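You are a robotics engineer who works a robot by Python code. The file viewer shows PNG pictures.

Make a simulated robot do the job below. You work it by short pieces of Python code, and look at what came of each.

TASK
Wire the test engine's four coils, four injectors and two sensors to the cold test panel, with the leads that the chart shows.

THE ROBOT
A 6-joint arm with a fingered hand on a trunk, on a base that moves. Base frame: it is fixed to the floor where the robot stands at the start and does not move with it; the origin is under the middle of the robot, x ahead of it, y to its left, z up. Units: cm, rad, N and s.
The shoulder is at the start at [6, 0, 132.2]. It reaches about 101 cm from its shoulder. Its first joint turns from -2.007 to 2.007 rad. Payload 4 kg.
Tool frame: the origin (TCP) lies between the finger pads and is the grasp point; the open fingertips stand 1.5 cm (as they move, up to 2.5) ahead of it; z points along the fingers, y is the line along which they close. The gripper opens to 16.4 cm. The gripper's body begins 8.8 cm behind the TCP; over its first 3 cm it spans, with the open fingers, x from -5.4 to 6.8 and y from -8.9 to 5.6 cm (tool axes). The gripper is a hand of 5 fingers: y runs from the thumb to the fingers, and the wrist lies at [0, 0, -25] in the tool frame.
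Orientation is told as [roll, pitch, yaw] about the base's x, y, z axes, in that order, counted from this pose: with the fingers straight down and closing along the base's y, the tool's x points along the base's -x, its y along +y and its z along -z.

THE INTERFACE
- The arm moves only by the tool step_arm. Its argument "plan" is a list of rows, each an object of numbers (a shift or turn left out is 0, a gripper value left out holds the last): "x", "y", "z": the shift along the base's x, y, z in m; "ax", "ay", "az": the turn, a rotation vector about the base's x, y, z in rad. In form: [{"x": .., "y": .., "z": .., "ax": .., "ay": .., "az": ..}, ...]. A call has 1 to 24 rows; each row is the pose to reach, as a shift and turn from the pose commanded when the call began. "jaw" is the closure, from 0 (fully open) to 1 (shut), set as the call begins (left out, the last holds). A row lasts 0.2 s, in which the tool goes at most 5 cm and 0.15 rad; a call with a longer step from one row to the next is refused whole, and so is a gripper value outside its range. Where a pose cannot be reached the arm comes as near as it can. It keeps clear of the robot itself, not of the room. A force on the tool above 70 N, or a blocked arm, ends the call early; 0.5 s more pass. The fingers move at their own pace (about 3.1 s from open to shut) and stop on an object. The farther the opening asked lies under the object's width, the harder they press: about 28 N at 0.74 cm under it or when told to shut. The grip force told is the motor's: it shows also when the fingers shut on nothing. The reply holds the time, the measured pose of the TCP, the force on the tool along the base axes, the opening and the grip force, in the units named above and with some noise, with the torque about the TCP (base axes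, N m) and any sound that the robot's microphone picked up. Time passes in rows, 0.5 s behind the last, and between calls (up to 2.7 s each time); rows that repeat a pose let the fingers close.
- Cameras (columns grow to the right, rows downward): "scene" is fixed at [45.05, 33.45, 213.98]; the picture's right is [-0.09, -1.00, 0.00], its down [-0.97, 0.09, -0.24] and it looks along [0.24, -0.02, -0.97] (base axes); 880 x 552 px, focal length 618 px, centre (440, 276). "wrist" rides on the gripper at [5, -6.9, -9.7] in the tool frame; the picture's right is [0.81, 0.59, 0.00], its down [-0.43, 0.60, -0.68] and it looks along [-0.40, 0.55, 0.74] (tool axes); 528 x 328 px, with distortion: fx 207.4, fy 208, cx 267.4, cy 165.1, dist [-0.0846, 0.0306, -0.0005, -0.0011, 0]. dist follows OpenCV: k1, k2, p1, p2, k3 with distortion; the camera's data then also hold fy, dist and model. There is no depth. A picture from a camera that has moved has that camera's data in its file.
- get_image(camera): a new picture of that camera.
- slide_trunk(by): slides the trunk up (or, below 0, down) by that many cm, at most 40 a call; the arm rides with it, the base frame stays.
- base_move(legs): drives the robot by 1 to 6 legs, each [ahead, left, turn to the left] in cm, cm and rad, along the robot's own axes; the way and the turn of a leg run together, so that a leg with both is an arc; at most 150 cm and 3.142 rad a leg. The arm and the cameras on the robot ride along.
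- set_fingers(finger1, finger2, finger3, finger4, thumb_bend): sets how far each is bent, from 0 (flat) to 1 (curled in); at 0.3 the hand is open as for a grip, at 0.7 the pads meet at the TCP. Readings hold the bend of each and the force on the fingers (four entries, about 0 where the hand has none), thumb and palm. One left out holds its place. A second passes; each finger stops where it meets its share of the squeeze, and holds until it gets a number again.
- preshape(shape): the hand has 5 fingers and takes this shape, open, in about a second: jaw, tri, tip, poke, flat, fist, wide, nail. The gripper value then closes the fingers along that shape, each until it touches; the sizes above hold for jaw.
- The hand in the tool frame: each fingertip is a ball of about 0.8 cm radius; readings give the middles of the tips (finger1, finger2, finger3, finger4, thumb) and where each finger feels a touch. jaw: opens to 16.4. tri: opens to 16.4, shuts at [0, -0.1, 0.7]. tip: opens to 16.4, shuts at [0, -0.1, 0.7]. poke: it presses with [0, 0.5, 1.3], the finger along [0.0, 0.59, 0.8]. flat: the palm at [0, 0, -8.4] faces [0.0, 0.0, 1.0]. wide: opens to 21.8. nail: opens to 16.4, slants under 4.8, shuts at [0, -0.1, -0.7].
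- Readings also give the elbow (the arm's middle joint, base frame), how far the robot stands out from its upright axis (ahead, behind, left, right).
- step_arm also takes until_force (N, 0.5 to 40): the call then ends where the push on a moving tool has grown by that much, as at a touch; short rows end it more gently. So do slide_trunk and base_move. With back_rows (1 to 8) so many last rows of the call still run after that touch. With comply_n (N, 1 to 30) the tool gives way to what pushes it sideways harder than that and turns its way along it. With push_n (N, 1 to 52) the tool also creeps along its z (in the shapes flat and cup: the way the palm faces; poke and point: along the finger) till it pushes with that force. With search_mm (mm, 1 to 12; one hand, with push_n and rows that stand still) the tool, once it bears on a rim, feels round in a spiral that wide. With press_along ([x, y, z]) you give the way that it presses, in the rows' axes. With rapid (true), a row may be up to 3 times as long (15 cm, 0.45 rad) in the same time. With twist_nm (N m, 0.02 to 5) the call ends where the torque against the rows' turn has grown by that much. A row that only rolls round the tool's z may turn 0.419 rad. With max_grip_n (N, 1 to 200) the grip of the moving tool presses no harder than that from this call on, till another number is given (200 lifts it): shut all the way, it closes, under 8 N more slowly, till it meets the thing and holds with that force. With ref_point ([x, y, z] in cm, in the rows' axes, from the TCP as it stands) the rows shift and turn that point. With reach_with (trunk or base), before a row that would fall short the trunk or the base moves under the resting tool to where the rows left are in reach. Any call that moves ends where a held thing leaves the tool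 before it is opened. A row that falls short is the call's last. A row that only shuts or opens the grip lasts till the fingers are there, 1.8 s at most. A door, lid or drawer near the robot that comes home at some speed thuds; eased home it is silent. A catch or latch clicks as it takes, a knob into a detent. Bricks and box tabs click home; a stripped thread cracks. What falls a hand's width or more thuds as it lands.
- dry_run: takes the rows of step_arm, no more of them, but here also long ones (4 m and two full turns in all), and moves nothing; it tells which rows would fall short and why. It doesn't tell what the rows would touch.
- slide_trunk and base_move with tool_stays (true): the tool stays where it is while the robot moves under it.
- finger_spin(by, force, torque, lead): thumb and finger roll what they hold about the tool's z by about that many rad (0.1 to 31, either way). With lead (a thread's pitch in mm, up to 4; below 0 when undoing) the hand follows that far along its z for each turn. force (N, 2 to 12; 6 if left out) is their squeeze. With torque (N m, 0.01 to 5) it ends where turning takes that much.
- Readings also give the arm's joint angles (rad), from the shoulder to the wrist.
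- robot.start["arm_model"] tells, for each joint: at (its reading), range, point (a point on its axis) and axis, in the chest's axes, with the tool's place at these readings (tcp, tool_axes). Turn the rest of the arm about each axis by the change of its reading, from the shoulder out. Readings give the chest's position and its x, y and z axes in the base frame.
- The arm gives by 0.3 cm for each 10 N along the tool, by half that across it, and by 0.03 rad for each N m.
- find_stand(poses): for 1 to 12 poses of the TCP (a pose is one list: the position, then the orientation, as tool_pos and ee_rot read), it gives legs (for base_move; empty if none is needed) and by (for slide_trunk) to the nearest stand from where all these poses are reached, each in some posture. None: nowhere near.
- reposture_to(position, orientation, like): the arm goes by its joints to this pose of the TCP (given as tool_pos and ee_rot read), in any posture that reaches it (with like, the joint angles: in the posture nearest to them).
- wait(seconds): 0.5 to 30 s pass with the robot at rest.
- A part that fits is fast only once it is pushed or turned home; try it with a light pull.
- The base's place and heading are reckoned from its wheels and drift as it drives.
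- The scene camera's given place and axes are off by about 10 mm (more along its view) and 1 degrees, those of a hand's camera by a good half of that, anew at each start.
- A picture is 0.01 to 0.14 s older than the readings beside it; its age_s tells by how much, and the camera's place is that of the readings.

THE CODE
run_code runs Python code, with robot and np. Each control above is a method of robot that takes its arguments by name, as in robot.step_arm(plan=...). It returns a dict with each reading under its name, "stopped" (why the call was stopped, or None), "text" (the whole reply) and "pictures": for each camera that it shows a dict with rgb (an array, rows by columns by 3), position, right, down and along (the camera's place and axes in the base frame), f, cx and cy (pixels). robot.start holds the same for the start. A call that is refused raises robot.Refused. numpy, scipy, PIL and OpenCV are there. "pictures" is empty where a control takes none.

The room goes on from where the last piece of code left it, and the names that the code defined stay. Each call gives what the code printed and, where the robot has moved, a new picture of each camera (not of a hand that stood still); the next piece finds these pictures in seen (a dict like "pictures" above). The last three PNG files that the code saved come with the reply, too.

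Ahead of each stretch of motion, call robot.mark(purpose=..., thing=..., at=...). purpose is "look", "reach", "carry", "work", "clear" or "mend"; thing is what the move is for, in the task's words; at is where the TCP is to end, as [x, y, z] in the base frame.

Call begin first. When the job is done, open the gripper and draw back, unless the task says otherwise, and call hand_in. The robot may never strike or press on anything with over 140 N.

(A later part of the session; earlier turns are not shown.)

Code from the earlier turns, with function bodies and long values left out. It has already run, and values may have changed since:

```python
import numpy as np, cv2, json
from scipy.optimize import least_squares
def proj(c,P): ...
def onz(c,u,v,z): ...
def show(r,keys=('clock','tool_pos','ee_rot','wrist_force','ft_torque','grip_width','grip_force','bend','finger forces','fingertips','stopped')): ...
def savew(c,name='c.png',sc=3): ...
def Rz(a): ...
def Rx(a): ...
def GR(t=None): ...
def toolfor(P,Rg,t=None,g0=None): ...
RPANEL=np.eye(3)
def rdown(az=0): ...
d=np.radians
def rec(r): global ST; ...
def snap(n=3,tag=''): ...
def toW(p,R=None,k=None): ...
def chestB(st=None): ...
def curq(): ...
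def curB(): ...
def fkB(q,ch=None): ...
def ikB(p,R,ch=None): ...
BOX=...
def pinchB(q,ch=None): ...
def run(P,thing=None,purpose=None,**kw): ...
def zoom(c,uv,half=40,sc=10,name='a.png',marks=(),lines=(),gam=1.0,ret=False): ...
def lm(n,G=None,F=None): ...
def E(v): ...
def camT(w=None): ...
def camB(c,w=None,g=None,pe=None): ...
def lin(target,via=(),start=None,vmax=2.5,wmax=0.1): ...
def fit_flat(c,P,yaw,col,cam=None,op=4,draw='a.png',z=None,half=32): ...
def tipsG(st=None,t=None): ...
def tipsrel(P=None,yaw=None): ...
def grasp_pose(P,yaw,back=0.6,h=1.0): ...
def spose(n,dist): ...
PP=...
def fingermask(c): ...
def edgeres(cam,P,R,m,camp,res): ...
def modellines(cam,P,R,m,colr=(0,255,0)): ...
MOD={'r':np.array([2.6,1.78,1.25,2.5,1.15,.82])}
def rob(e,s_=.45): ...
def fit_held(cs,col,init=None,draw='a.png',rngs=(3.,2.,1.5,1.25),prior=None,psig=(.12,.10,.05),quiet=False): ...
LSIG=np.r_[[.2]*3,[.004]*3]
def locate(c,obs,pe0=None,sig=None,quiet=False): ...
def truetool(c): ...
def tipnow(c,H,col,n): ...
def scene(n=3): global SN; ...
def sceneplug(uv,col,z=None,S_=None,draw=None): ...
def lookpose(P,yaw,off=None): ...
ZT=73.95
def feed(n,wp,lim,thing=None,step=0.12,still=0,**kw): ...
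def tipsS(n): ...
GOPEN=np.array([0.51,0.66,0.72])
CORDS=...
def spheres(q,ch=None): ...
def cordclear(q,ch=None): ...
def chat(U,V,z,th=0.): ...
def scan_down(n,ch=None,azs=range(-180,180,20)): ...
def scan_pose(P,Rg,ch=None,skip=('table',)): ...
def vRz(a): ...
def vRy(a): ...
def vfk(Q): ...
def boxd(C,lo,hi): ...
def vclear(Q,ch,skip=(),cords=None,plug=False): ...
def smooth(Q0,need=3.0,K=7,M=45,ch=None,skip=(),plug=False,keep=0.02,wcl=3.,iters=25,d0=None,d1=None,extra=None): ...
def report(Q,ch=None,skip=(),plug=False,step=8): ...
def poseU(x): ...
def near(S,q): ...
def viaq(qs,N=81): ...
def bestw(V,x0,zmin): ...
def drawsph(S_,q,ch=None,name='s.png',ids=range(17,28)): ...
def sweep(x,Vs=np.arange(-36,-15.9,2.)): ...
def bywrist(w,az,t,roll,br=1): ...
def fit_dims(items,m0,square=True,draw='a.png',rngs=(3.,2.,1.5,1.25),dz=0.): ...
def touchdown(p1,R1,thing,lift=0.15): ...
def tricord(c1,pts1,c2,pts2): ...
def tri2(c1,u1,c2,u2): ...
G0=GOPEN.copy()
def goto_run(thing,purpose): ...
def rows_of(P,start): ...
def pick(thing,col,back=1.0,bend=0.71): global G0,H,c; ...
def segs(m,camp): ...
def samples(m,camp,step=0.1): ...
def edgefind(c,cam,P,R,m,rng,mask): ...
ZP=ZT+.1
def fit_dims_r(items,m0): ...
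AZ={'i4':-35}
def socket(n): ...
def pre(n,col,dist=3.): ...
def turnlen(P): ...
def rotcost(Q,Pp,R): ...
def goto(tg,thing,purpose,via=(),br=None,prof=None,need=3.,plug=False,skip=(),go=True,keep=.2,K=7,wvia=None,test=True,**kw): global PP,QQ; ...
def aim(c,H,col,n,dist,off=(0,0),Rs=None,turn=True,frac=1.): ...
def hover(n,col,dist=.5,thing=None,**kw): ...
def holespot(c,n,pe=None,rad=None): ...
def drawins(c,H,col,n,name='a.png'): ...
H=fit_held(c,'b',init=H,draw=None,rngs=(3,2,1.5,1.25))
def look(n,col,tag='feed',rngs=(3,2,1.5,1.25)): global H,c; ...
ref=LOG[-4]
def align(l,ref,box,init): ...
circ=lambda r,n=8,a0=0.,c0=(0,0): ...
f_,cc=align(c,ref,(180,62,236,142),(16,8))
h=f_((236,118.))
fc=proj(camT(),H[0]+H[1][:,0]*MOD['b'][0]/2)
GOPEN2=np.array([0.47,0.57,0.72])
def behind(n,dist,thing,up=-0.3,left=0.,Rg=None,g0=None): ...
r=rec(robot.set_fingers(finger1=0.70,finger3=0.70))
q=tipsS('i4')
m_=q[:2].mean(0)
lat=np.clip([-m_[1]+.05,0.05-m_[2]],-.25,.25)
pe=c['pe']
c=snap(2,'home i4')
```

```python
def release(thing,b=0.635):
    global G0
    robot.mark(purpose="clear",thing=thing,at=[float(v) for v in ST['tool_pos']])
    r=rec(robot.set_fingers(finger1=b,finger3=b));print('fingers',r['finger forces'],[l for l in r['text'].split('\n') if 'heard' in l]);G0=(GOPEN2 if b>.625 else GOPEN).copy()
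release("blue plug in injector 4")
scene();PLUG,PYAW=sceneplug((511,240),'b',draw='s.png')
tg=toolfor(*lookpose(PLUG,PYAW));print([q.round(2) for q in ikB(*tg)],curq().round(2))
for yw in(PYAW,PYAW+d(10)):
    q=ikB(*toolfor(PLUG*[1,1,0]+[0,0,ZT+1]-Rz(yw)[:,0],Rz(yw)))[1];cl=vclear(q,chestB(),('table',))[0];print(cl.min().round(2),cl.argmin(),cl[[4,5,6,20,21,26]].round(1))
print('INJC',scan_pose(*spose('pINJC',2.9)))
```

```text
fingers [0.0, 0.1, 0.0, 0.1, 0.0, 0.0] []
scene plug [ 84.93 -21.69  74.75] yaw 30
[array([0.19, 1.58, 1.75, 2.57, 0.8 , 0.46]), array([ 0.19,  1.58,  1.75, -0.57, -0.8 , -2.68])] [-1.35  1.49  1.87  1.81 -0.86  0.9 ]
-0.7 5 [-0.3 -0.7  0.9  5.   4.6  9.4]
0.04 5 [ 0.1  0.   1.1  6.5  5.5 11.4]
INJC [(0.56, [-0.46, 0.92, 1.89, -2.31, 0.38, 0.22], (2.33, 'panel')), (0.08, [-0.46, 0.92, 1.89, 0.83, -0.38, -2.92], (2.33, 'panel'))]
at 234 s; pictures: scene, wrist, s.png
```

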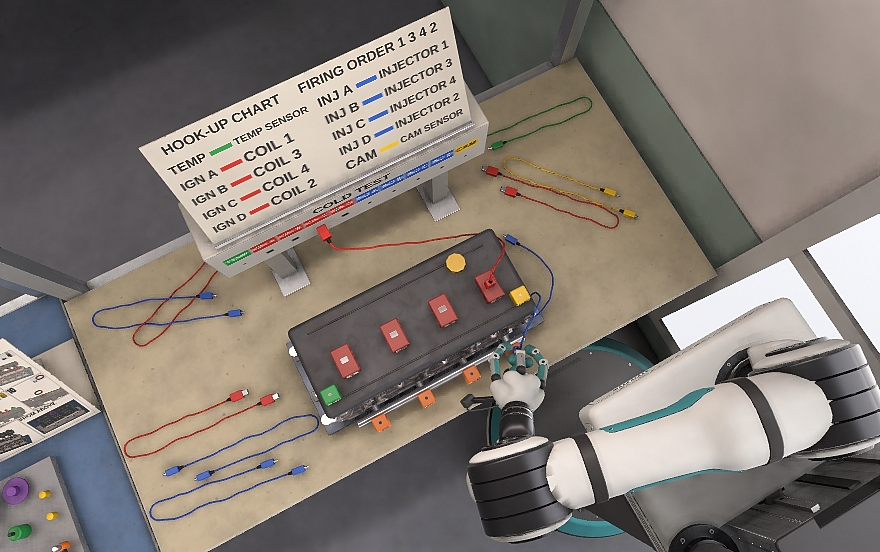

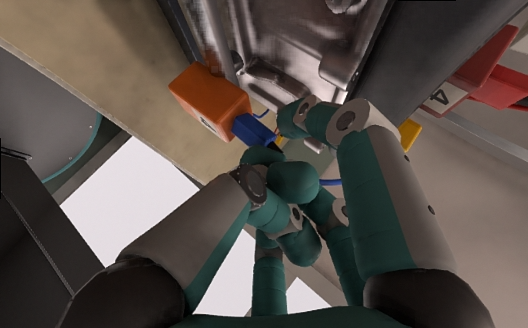

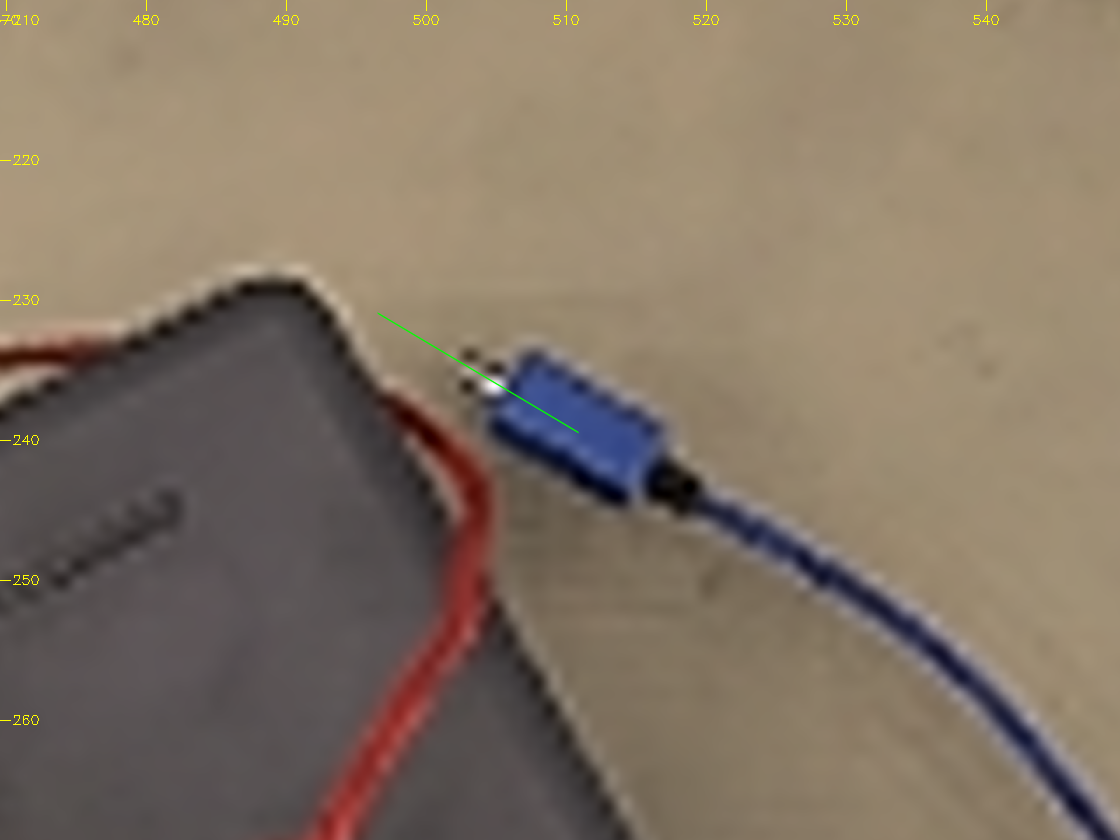

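```python
BOX['plate']=([64,-18.9,70],[87.2,36.3,75.8]);BOX['clampR']=([80.3,-18.3,70],[83.6,-15,77.8]);BOX['clampR2']=([67.5,-18.3,70],[71,-15,77.8])
CORDS['R1']=np.array([[74.2,-7.9,96.5],[74.3,-8,101.5],[76,-10,103],[80,-16,94.],[84,-16.2,89],[85.8,-15.5,88],[88.3,-4,92],[90.5,11,101],[91.5,15.5,104.3],[93.5,16.5,105]])
CORDS['B4']=np.array([[60.9,-7.9,85.2],[61,-8,91],[63,-11,93.5],[66,-17,90],[69,-21,80]])
YG=d(37);tg=toolfor(*lookpose(PLUG+Rz(YG)@[0,-1.0,0],YG));pm=pinchB(curq());nn=socket('i4')[1][:,2]
for br in(0,1): goto(tg,"blue lead's second plug","reach",via=[pm+nn*3+[0,0,3],(60,-12,103),(72,-28,97)],br=br,prof=[(.12,.02),(.85,.95)],test=False)
for ro in(-30,-15,0,15,30): print(ro,scan_pose(lm('pINJC')-[2.9,0,0],Rx(d(ro))))
```

```text
min clear 0.47 at 0 (sphere 11), margin 0.17, min|j6| 0.01, rows 19
[61, -8, 89]:0.5 [59, -6, 93]:1.7 [59, -9, 100]:3.1 [61, -13, 103]:5.5 [66, -20, 102]:6.6 [71, -27, 99]:10.0 [75, -28, 94]:9.4 [79, -27, 87]:7.4 [82, -25, 80]:4.2
[-1.35  1.49  1.87  1.81 -0.86  0.9 ] -> [0.26 1.57 1.7  2.37 0.73 0.48] turn [2.44, 2.28]
min clear 0.47 at 0 (sphere 11), margin 0.15, min|j6| 0.70, rows 33
[61, -8, 89]:0.5 [59, -5, 93]:2.2 [62, -7, 101]:2.9 [65, -12, 103]:2.8 [70, -20, 100]:3.0 [73, -27, 98]:4.0 [75, -27, 94]:4.1 [79, -27, 88]:5.8 [82, -25, 80]:4.2
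[-1.35  1.49  1.87  1.81 -0.86  0.9 ] -> [ 0.26  1.57  1.7  -0.77 -0.73 -2.66] turn [4.27, 2.28]
-30 [(0.66, [-0.64, 1.07, 1.65, -1.47, 0.75, -0.74], (2.33, 'panel')), (0.6, [-0.64, 1.07, 1.65, 1.67, -0.75, 2.4], (2.33, 'panel'))]
-15 [(0.78, [-0.56, 0.98, 1.78, -1.73, 0.53, -0.4], (2.33, 'panel')), (0.26, [-0.56, 0.98, 1.78, 1.41, -0.53, 2.74], (2.33, 'panel'))]
0 [(0.56, [-0.46, 0.92, 1.89, -2.31, 0.38, 0.22], (2.33, 'panel')), (0.08, [-0.46, 0.92, 1.89, 0.83, -0.38, -2.92], (2.33, 'panel'))]
15 [(0.62, [-0.35, 0.92, 1.95, 0.05, -0.42, -2.11], (2.33, 'panel'))]
30 [(0.14, [-0.24, 0.96, 1.97, 2.72, 0.61, 1.52], (2.33, 'panel')), (0.6, [-0.24, 0.96, 1.97, -0.42, -0.61, -1.63], (2.33, 'panel'))]
at 234 s; pictures: none, as the robot has not moved
```

```python
goto(tg,"blue lead's second plug","reach",via=[pm+nn*3+[0,0,3],(60,-12,103),(72,-28,97)],br=0,prof=[(.12,.02),(.85,.95)],vmax=3.8,wmax=.125)
c=snap(3,'look BB');savew(c,'c.png',2)
def fit_table(c,P,yaw,col,draw='a.png',blob=True):
    cam=camB(c);m=MOD[col];mk_=fingermask(c)
    if blob: P,yaw=fit_flat(c,P,yaw,col,draw=None)
    x=np.array([P[0],P[1],yaw]);PRx=lambda x:(np.array([x[0],x[1],ZP+m[2]/2]),Rz(x[2]))
    for rng in(3.,2.,1.5,1.25):
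        F=edgefind(c,cam,*PRx(x),m,rng,mk_);o=least_squares(lambda x:rob(edgeres(cam,*PRx(x),m,*F)),x);x=o.x
    print('table fit',x[:2].round(2),'yaw',np.degrees(x[2]).round(1),'n',len(F[1]),'med',np.median(np.abs(o.fun)).round(2))
    if draw: zoom(c,proj(cam,PRx(x)[0]),(42,30),10,draw,gam=.7,lines=modellines(cam,*PRx(x),m))
    return PRx(x)[0],x[2]
PLUG,PYAW=fit_table(c,PLUG,PYAW,'b')
```

```text
min clear 0.47 at 0 (sphere 11), margin 0.17, min|j6| 0.01, rows 19
[61, -8, 89]:0.5 [59, -6, 93]:1.7 [59, -9, 100]:3.1 [61, -13, 103]:5.5 [66, -20, 102]:6.6 [71, -27, 99]:10.0 [75, -28, 94]:9.4 [79, -27, 87]:7.4 [82, -25, 80]:4.2
[-1.35  1.49  1.87  1.81 -0.86  0.9 ] -> [0.26 1.57 1.7  2.37 0.73 0.48] turn [2.44, 2.28]
21 rows; every row is in reach
at [0.26 1.58 1.69 2.38 0.74 0.47] off [ 0.21 -0.4  -0.35] fingers 0.1 0.0 []
flat fit [ 84.9  -21.69  74.59] yaw 37.7 n 61 med 0.45
table fit [ 84.92 -21.82] yaw 32.2 n 103 med 0.1
at 239 s; pictures: scene, wrist, c.png, a.png
```

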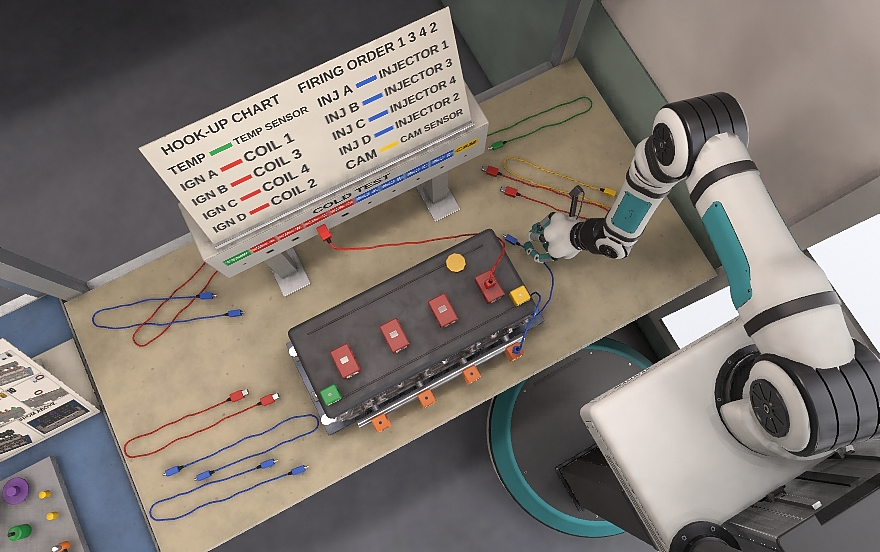

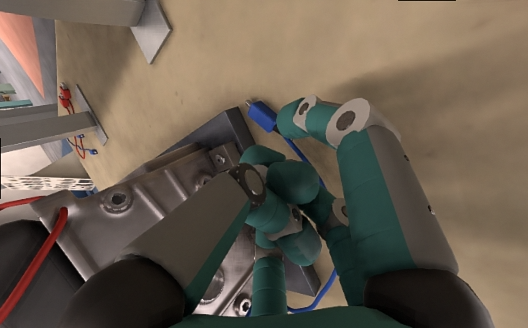

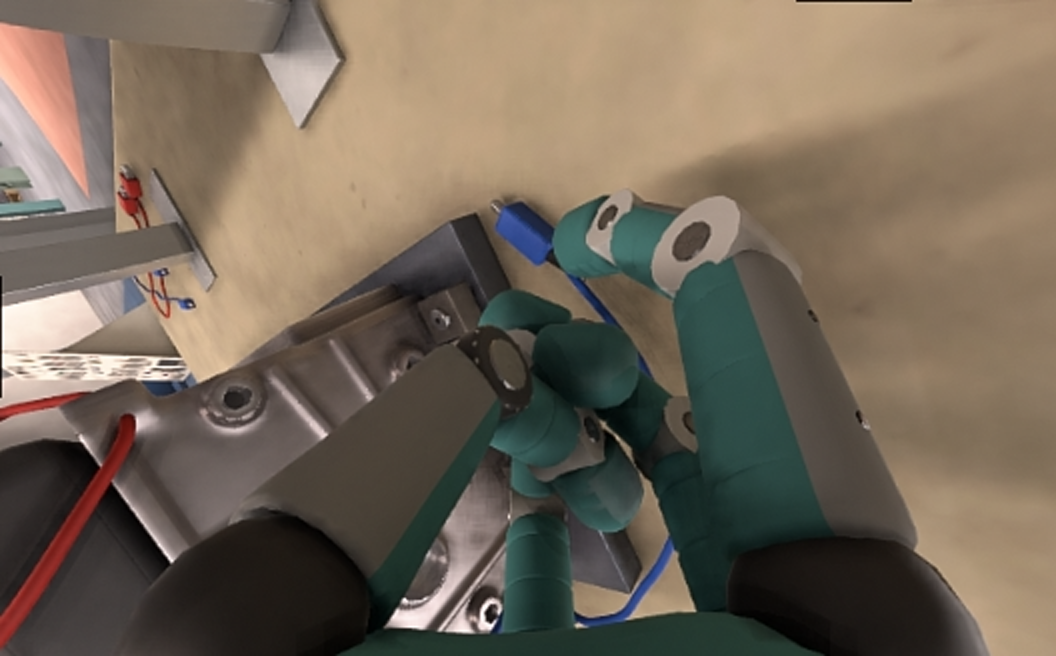

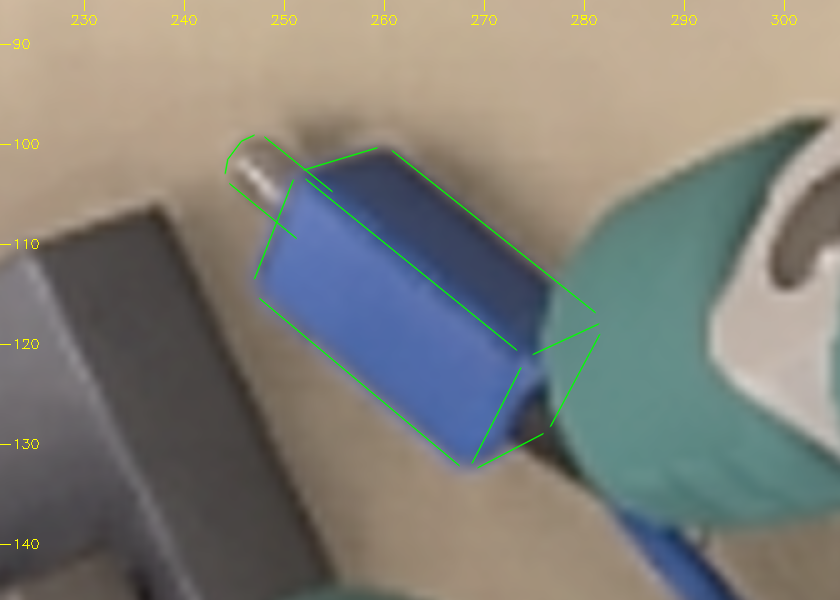

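```python
cam=camB(c);print(onz(cam,237.5,106.3,ZP).round(2),onz(cam,254,143,ZP).round(2))
def descend(thing,back=0.6,lift=0.1,lat=0.,dyaw=0.):
    yw=PYAW+dyaw;tg=grasp_pose(PLUG+Rz(yw)@[0,lat,0],yw,back,h=1.65);p1,R1=tg
    P=lin(tg,via=[p1+Rz(yw)@[-0.7,0,1.3]],vmax=2.0);r=run(P,thing,"reach");e=p1-curB()[0];e[2]=0;e=np.clip(e,-.5,.5)*(np.linalg.norm(e)>.12)*.8
    P=[(p1+e+[0,0,-z_],R1) for z_ in(0.2,0.4,0.55,0.7,0.85,1.0,1.15)];P.append((P[-1][0]+[0,0,lift],R1))
    r=rec(robot.step_arm(plan=rows_of(P,(p1,R1)) if np.linalg.norm(e)>0 else rows_of(P,(p1,R1)),until_force=2.0,back_rows=1));print('fingers',r['finger forces'],[l[:40] for l in r['text'].split('\n') if 'touch in' in l]);return tipsrel()
def pick(thing,col,back=0.9,bend=0.71,lift=0.08,**kw):
    global c,H,G0
    q=descend(thing,back=back,lift=lift,**kw)
    if q[:2,2].max()>1.45 or abs(q[:2,1].mean())>.65 or max(ST['finger forces'][0],ST['finger forces'][2])>2.5: print('!! not closing');return
    shut(thing,col,bend)
def shut(thing,col,bend=.71):
    global c,H,G0
    r=rec(robot.set_fingers(finger1=bend,finger3=bend));print('bend',r['bend'],'fingers',r['finger forces']);tipsrel()
    c=snap(3,'held '+thing);G0=np.array(tipsG()[0]);m=MOD[col]
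    p,R=truetool(c);init=(R.T@(np.array([PLUG[0],PLUG[1],ZP+m[2]/2])-p),R.T@Rz(PYAW));H=fit_held(c,col,init=init,rngs=(5,4,3,2,1.5,1.25))
pick("blue lead's second plug",'b',lat=-.3,dyaw=d(4))
```

```text
[ 87.01 -18.7   74.05] [ 82.99 -18.61  74.05]
fingers [1.4, 0.0, 0.6, 0.0, 0.0, 0.0] []
tips f1,f3 (fwd,left,above table) [[-0.72, -2.67, 0.89], [-1.03, 1.72, 0.97]]
bend [0.7, 0.81, 0.64, 0.92, 1.0] fingers [5.4, 0.1, 7.5, 0.1, 0.0, 0.0]
tips f1,f3 (fwd,left,above table) [[-0.46, -1.12, 1.28], [-0.68, 1.5, 1.02]]
held: centre [ 0.76 -0.03 -0.1 ] roll,pitch,yaw [-7.2  1.  -1.3] sd [2.1 2.4 1.8] tip [ 3.06 -0.08 -0.13] score 25
at 244 s; pictures: scene, wrist, a.png
```

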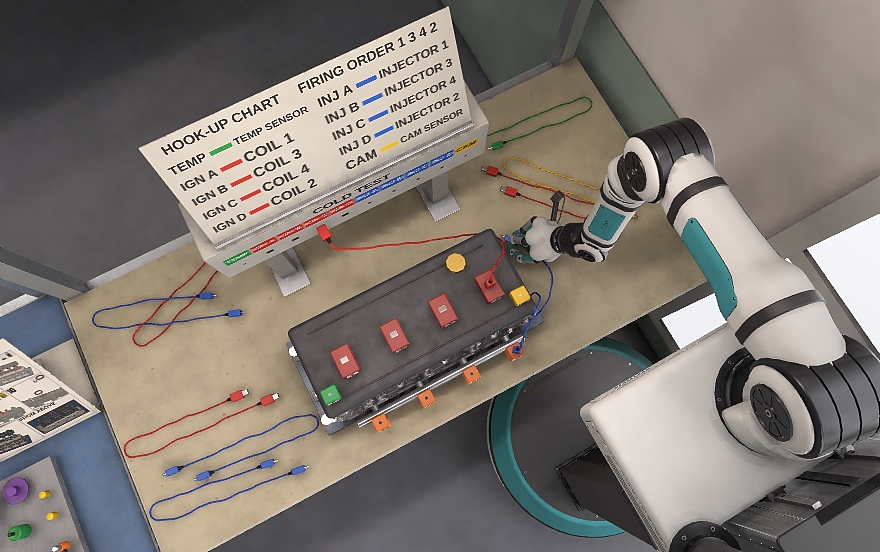

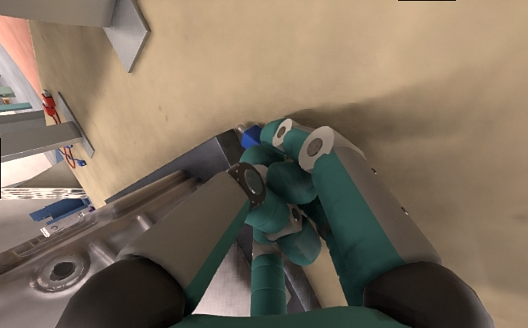

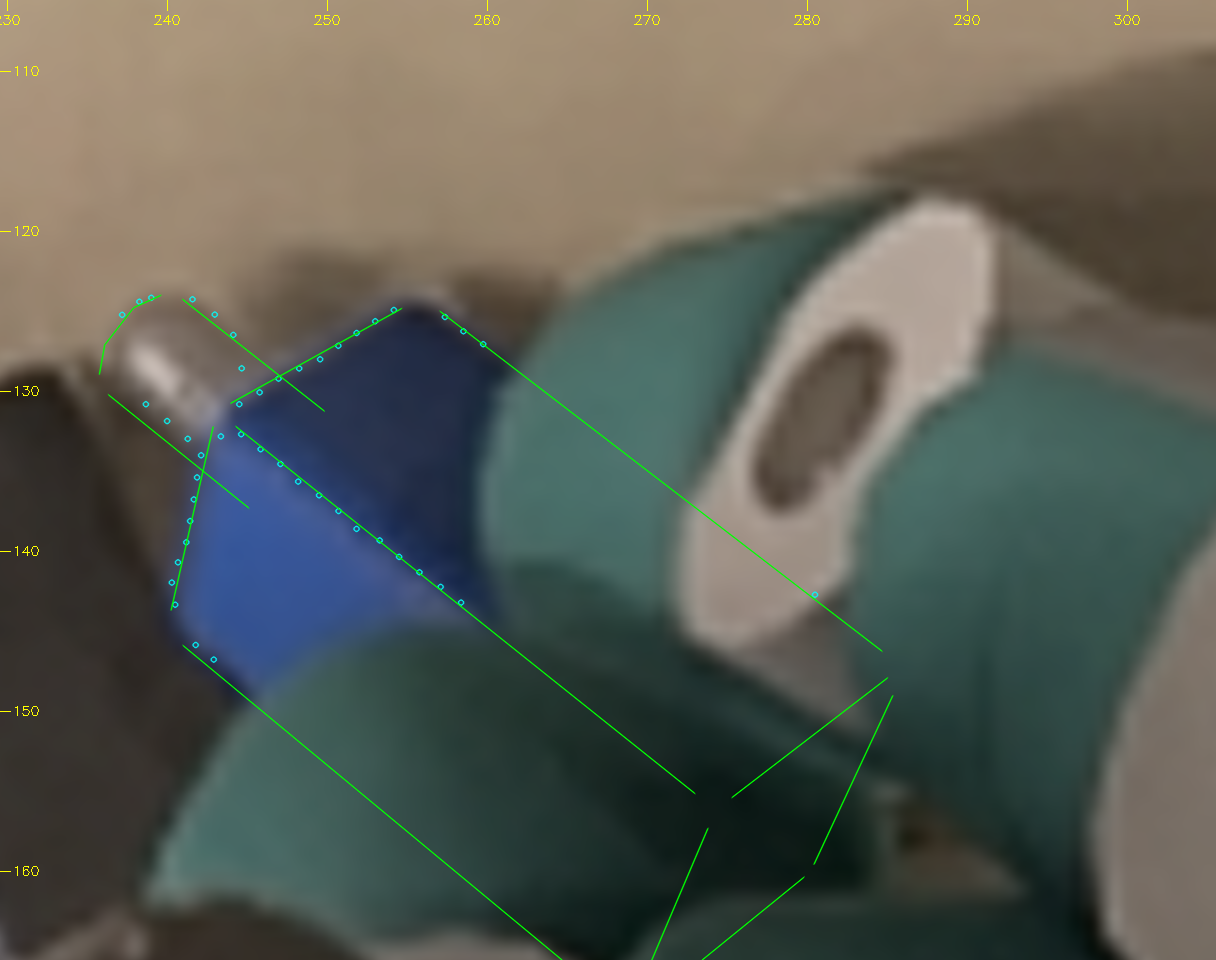

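```python
ROLL={}
def socket(n):
    if n[0]=='p': return lm(n),RPANEL@Rx(d(ROLL.get(n,0)))
    return lm(n),rdown(d(AZ.get(n,0)))
pm=pinchB(curq());via=[pm+[-.5,-1,6],(76,-24,104),(68,-12,121),(72,-1,123),(85,-2.5,113)]
for ro,br in[(-20,1),(25,0),(10,1)]:
    ROLL['pINJC']=ro;goto(pre('pINJC','b'),"x","carry",via=via,br=br,prof=[(.1,.01),(.85,.95)],plug=True,test=False,skip=('B4',),K=9)
```

```text
min clear 0.11 at 0 (sphere 4), margin 0.14, min|j6| 0.01, rows 22
[84, -22, 75]:0.1 [83, -23, 85]:2.8 [79, -24, 97]:5.2 [76, -21, 109]:9.1 [74, -13, 117]:10.7 [72, -5, 122]:15.9 [76, -2, 121]:14.9 [84, -2, 114]:6.6 [91, -4, 105]:3.2
[0.17 1.7  1.52 2.42 0.7  0.54] -> [-0.62  0.97  1.85  1.46 -0.62  2.72] turn [1.19, 0.72]
min clear 0.11 at 0 (sphere 4), margin -0.04, min|j6| 0.00, rows 22
[84, -22, 75]:0.1 [83, -23, 85]:2.9 [79, -24, 97]:5.2 [77, -21, 108]:8.8 [76, -12, 116]:9.2 [73, -3, 121]:14.4 [76, -1, 120]:14.0 [85, -3, 114]:5.7 [91, -4, 105]:3.2
[0.17 1.7  1.52 2.42 0.7  0.54] -> [-0.29  0.93  2.06  2.9   0.61  1.34] turn [1.34, 0.77]
min clear 0.11 at 0 (sphere 4), margin 0.15, min|j6| 0.01, rows 43
[84, -22, 75]:0.1 [83, -23, 85]:3.2 [79, -24, 97]:4.8 [74, -22, 109]:9.2 [71, -15, 118]:12.9 [71, -6, 122]:16.9 [76, -2, 120]:12.9 [84, -3, 113]:6.7 [91, -4, 105]:3.2
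[0.17 1.7  1.52 2.42 0.7  0.54] -> [-0.41  0.89  2.03  0.29 -0.46 -2.33] turn [5.69, 0.66]
at 244 s; pictures: none, as the robot has not moved
```

```python
ROLL['pINJC']=-25;via=[pm+[-.5,-1,6],(80,-24,110),(79,-19,134),(79,-9,141),(81,0,138),(87,-2,119)]
goto(pre('pINJC','b'),"x","carry",via=via,br=1,prof=[(.07,.01),(.9,.97)],plug=True,go=False,skip=('B4',),K=10,keep=.5)
for q in QQ[::10]:
    p,R,e,w=fkB(q);print('  ',q.round(2),'plug dir',(R@GR()[:,0]).round(1),'wrist',w.round(0),'elbow',e.round(0))
```

```text
min clear 0.11 at 0 (sphere 4), margin 0.14, min|j6| 0.02, rows 29
[84, -22, 75]:0.1 [83, -23, 88]:3.4 [81, -24, 105]:5.6 [80, -23, 121]:14.9 [79, -18, 135]:20.5 [79, -7, 141]:23.5 [83, 0, 134]:14.2 [87, -2, 119]:5.2 [91, -4, 105]:3.2
[0.17 1.7  1.52 2.42 0.7  0.54] -> [-0.65  1.    1.8   1.56 -0.69  2.6 ] turn [1.02, 0.76]
29 rows; every row is in reach
   [0.17 1.7  1.52 2.42 0.7  0.54] plug dir [0.8 0.6 0. ] wrist [ 72. -31.  96.] elbow [ 72. -31. 137.]
   [0.12 1.29 1.94 2.59 0.57 0.49] plug dir [ 0.8  0.5 -0.1] wrist [ 73. -30. 111.] elbow [ 72. -30. 151.]
   [0.05 0.74 2.3  2.7  0.29 0.55] plug dir [ 0.9  0.4 -0.3] wrist [ 72. -27. 129.] elbow [ 64. -27. 169.]
   [-0.1   0.2   2.42  2.71 -0.18  0.73] plug dir [ 0.9  0.3 -0.3] wrist [ 72. -22. 146.] elbow [ 48. -25. 179.]
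   [-0.33 -0.11  2.35  2.67 -0.61  0.97] plug dir [ 0.9  0.2 -0.3] wrist [ 70. -15. 159.] elbow [ 37. -26. 181.]
   [-0.64 -0.09  2.2   2.54 -0.82  1.34] plug dir [ 1.   0.2 -0.2] wrist [ 67.  -3. 163.] elbow [ 38. -26. 181.]
   [-0.76  0.22  2.07  2.29 -0.79  1.76] plug dir [ 1.   0.1 -0.1] wrist [ 69.   5. 155.] elbow [ 46. -18. 179.]
   [-0.71  0.62  1.98  1.91 -0.68  2.21] plug dir [ 1.   0.  -0.1] wrist [ 73.   6. 139.] elbow [ 55. -10. 172.]
   [-0.65  1.    1.8   1.56 -0.69  2.6 ] plug dir [ 1.  0. -0.] wrist [ 76.   4. 124.] elbow [ 63.  -7. 161.]
at 244 s; pictures: scene, wrist
```

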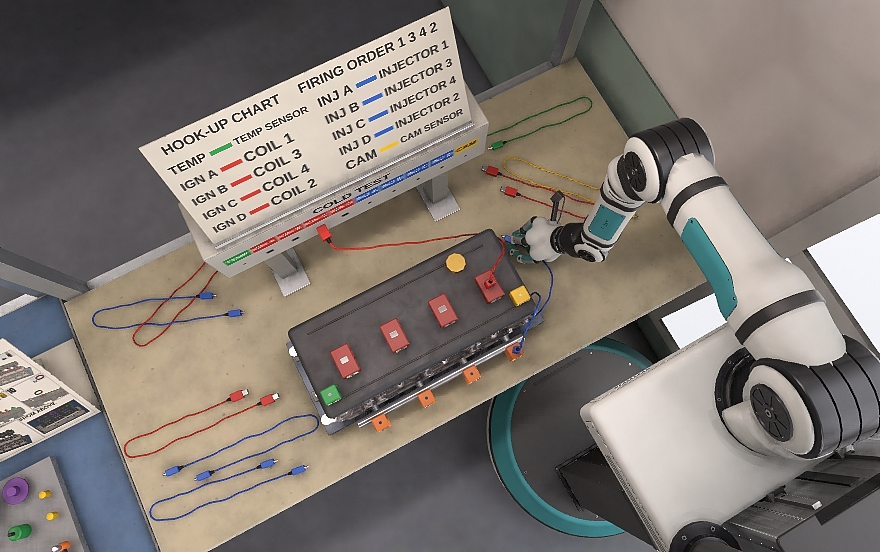

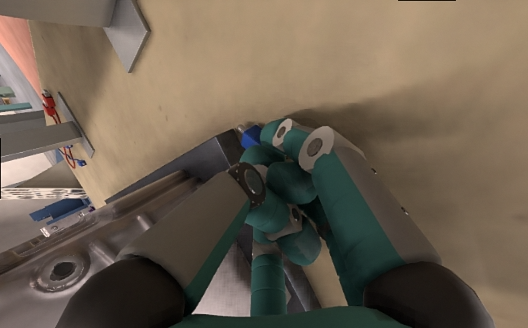

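```python
Pall=PP;k=int(np.argmax([p[0][2]>131 for p in Pall]));print(k)
r=run(Pall[:k+1],"blue lead's plug to panel socket INJ C","carry");show(r,('finger forces',))
c=snap(2,'arc INJC');scene();zoom(SN,(520,280),(120,85),6,'s.png')
```

```text
13
finger forces [4.4, 0.1, 4.5, 0.0, 0.1, 0.1]
>> touch: [[0.02, 0.21, 0.7], -, [-0.98, 1.19, 0.73], -, -]
>> joints allow a turn about the tool's z of: [2.094, -3.84]
at 248 s; pictures: scene, wrist, s.png
```

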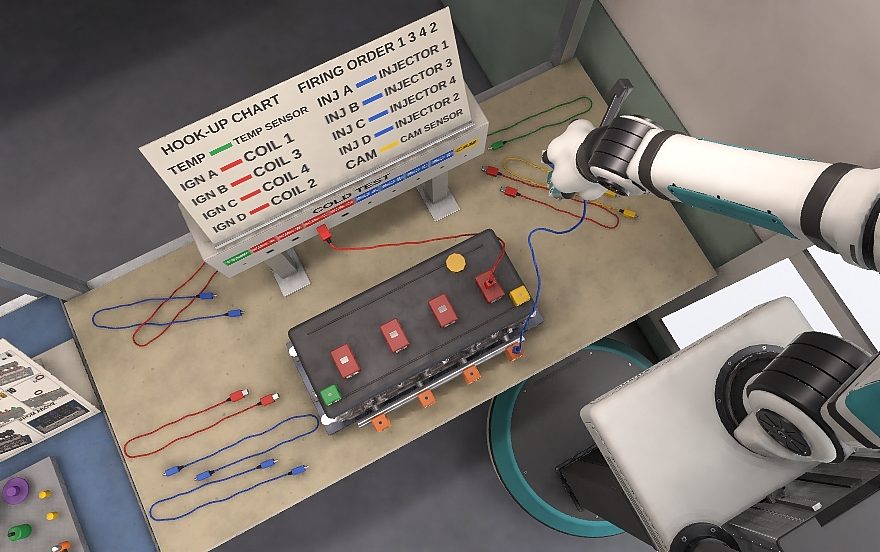

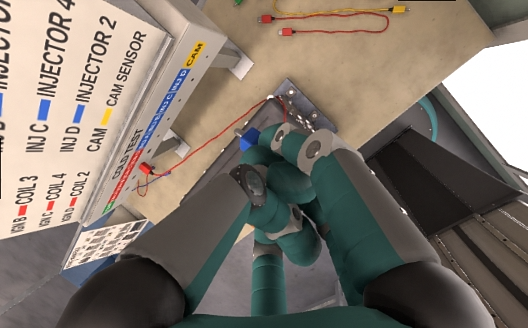

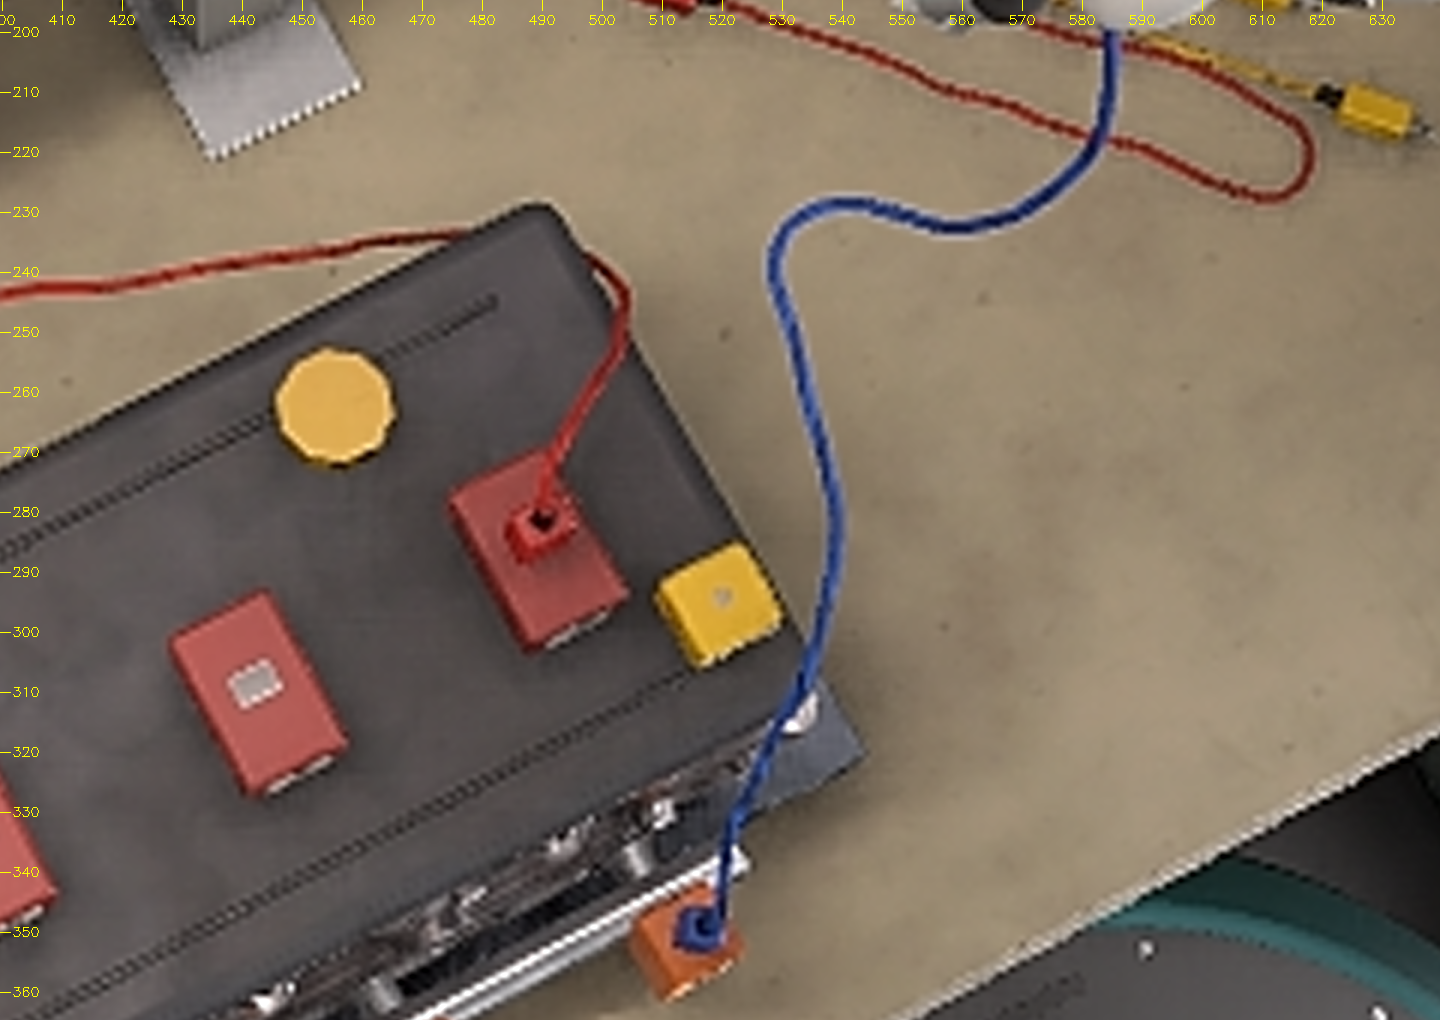

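```python
def run(P,thing=None,purpose=None,start=None,**kw):
    if purpose: robot.mark(purpose=purpose,thing=thing,at=[float(x) for x in toW(P[-1][0])])
    start=curB() if start is None else start;n=len(P);k=int(np.ceil(n/24));i=0
    for j in range(k):
        m=int(np.ceil((n-i)/(k-j)));seg=P[i:i+m];i+=m
        r=rec(robot.step_arm(plan=rows_of(seg,start),**kw));start=seg[-1]
        err=np.linalg.norm(curB()[0]-start[0])
        if r['stopped'] or err>1.5: print('!! stopped',r['stopped'],'err',round(err,2));break
    return r
r=run(Pall[k+1:],"blue lead's plug to panel socket INJ C","carry",start=Pall[k]);show(r,('finger forces',));print(curq().round(2))
c=snap(4,'pre INJC');savew(c,'c.png',2);H=fit_held(c,'b',init=H,rngs=(5,4,3,2,1.5,1.25))
print({n:proj(camB(c),lm(n)).round(1).tolist() for n in('pINJD','pINJC','pINJB','pINJA')})
```

```text
finger forces [4.4, 0.1, 4.5, 0.0, 0.1, 0.0]
>> touch: [[0.09, 0.32, 0.84], -, [-0.86, 1.3, 0.84], -, -]
>> joints allow a turn about the tool's z of: [0.349, -5.585]
[-0.64  0.99  1.8   1.57 -0.69  2.6 ]
held: centre [ 0.93  0.03 -0.04] roll,pitch,yaw [-13.2 -10.6   3.4] sd [2.8 2.2 1.8] tip [3.18 0.21 0.36] score 27
{'pINJD': [246.9, 36.2], 'pINJC': [212.3, 103.5], 'pINJB': [184.2, 160.5], 'pINJA': [161.8, 207.6]}
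at 252 s; pictures: scene, wrist, c.png, a.png
```

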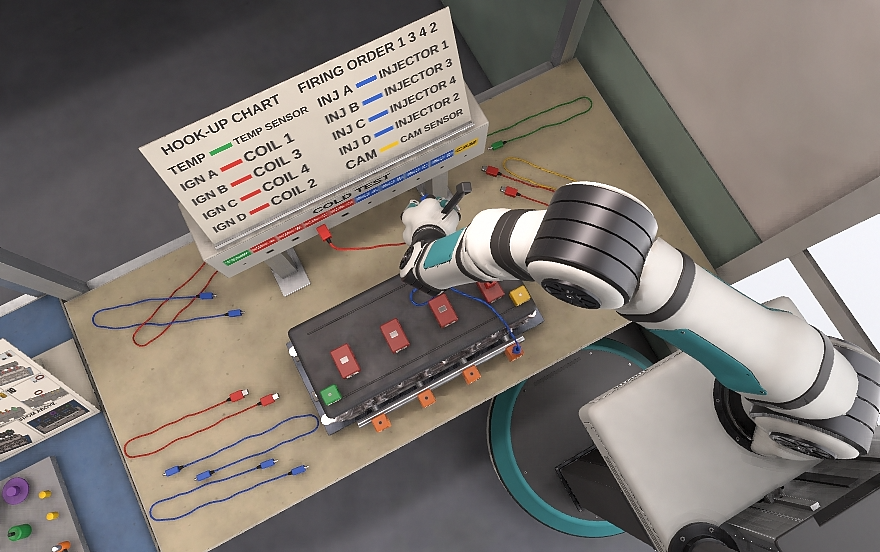

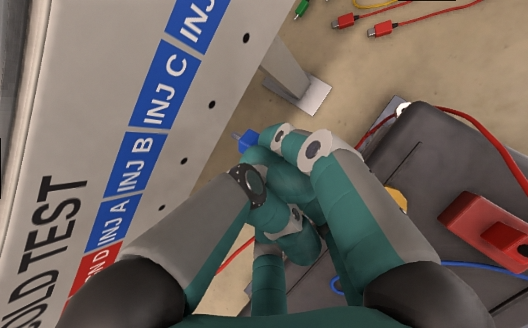

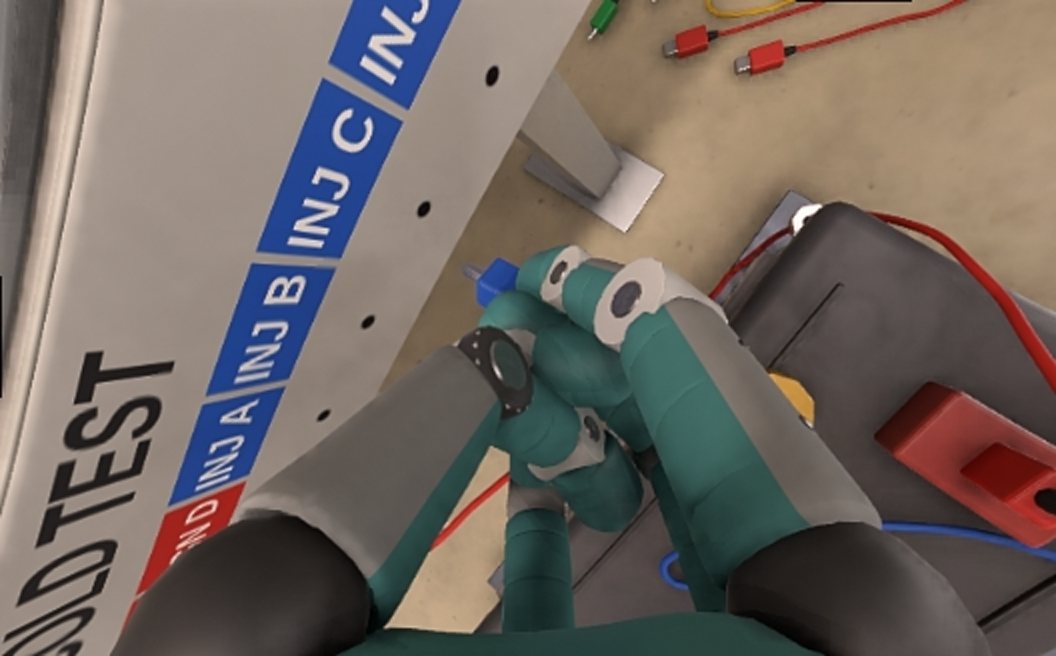

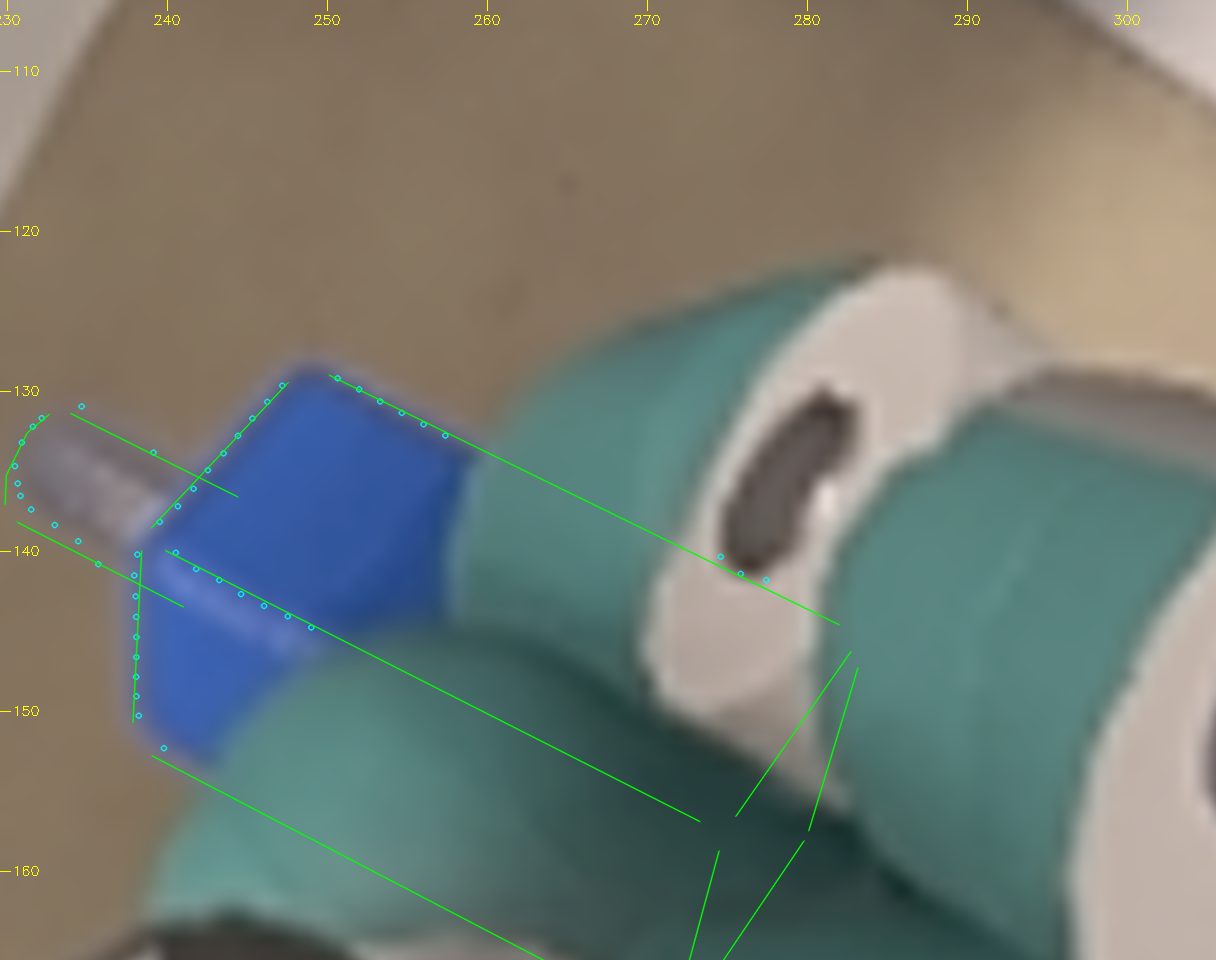

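```python
def holes(c,names,pe=None): return {n:holespot(c,n,pe,rad=9 if n[:4]!='pIGN' and n[0]!='c' or n=='cam' else 16) for n in names}
locate(c,holes(c,['pINJD','pINJC','pINJB','pINJA']));tipnow(c,H,'b','pINJC');pe=c['pe']
tg=aim(c,H,'b','pINJC',.5);q=near(ikB(*tg),curq());print(q.round(2),vclear(q,chestB())[0].min().round(2))
hover('pINJC','b',thing="blue lead's plug to panel socket INJ C")
c=snap(4,'hover INJC');H=fit_held(c,'b',init=H,draw=None,rngs=(3,2,1.5,1.25));locate(c,holes(c,['pINJD','pINJC'],pe),pe,sig=np.r_[[.08]*3,LSIG[3:]]);e,a=tipnow(c,H,'b','pINJC')
def drawins(c,H,col,n,name='a.png'):
    cam=camB(c,pe=c.get('pe'));S_,Rs=socket(n)
    if col=='r': V=proj(cam,S_+np.array([[0,.64,.44],[0,-.64,.44],[0,-.64,-.44],[0,.64,-.44]])@Rs.T)
    else: V=proj(cam,S_+np.array([[0,np.cos(a),np.sin(a)] for a in np.arange(16)*np.pi/8])*(MOD[col][4]/2+.05)@Rs.T)
    zoom(c,V.mean(0)+[13,6],(32,23),16,name,gam=.7,lines=modellines(camT(),H[0],H[1],MOD[col])+[(V[k],V[k-1],(0,255,255)) for k in range(len(V))])
drawins(c,H,'b','pINJC')
```

```text
pINJD [245.7  37.6] pred [246.9  36.2] area 48.9375
pINJC [211.5 104.2] pred [212.3 103.5] area 36.875
pINJB [183.5 160.6] pred [184.2 160.5] area 27.75
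pINJA [161.4 207.2] pred [161.8 207.6] area 19.375
pose error [-0.11 -0.1   0.08] [-0.01 -0.01  0.05] res [ 0.  -0.  -0.  -0.   0.1 -0.  -0.   0.1]
tip in socket frame (along,left,up) [-2.91  0.62  0.63] roll,pitch,yaw [-12.9 -10.5   3.3]
[-0.59  1.04  1.6   1.99 -0.71  2.2 ] 1.92
held: centre [ 0.91  0.01 -0.12] roll,pitch,yaw [-13.2  -9.8   3.3] sd [3.2 2.1 1.7] tip [3.18 0.19 0.26] score 28
pINJD [251.6  57.7] pred [250.2  56.1] area 36.625
pINJC [222.9 131.2] pred [221.5 129.7] area 29.625
pose error [ 0.01 -0.16  0.12] [-0.02 -0.05  0.03] res [-0.   0.  -0.1 -0.1]
tip in socket frame (along,left,up) [-0.63  0.03 -0.19] roll,pitch,yaw [-13.1   0.6   0. ]
at 254 s; pictures: scene, wrist, a.png
```

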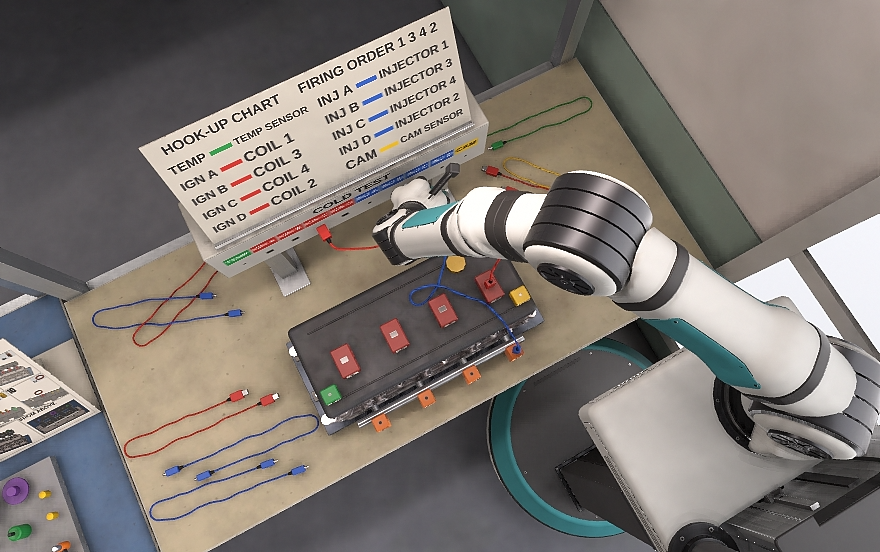

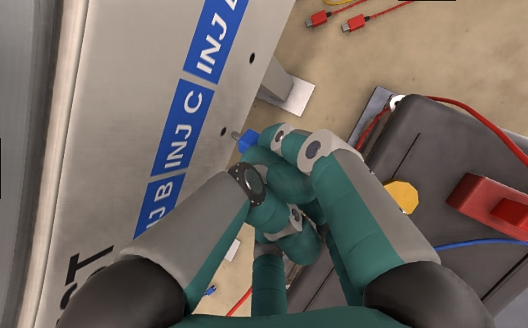

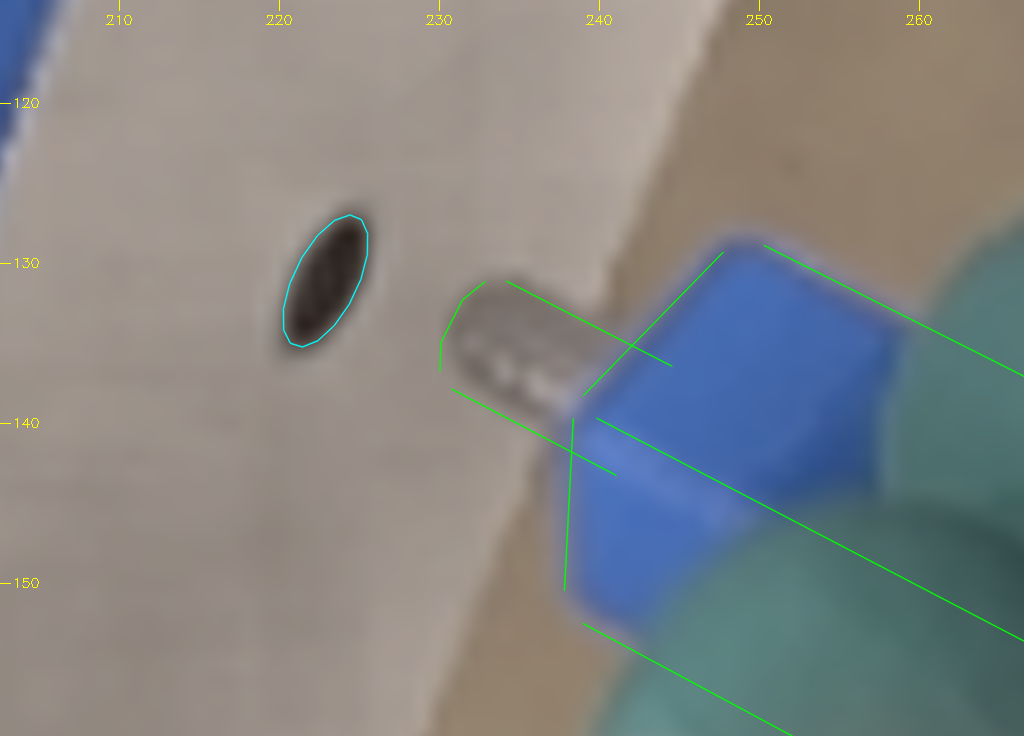

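```python
def look(n,col,ref=None,tag='feed',rngs=(4,3,2,1.5,1.25)):
    global c,H
    pe=c.get('pe');c=snap(4,tag+' '+n);H=fit_held(c,col,init=H,draw=None,rngs=rngs);c['pe']=pe
    if ref: locate(c,holes(c,ref,pe),pe,sig=np.r_[[.06]*3,LSIG[3:]],quiet=True)
    e=tipnow(c,H,col,n);drawins(c,H,col,n);return e
lat=(-e[1]+.01,-e[2]+.02);feed('pINJC',[(.3,*lat),(-e[0]+.8,*lat)],3.5,"blue lead's plug into INJ C",step=.14)
look('pINJC','b',['pINJD']);
```

```text
moved [ 0.82 -0.27  0.33] force [-0.9  0.  -0.8] fingers 4.1 4.3 ['stopped in row 11: the force on the tool changed by as much as was asked; the commanded po']
held: centre [ 0.88  0.02 -0.1 ] roll,pitch,yaw [-11.9 -12.2   4.1] sd [3.6 2.3 1.8] tip [3.12 0.24 0.37] score 26
pINJD [265.7  64.3] pred [264.5  65.3] area 29.25
tip in socket frame (along,left,up) [0.16 0.01 0.18] roll,pitch,yaw [-11.8  -1.9   0.8]
at 257 s; pictures: scene, wrist, a.png
```

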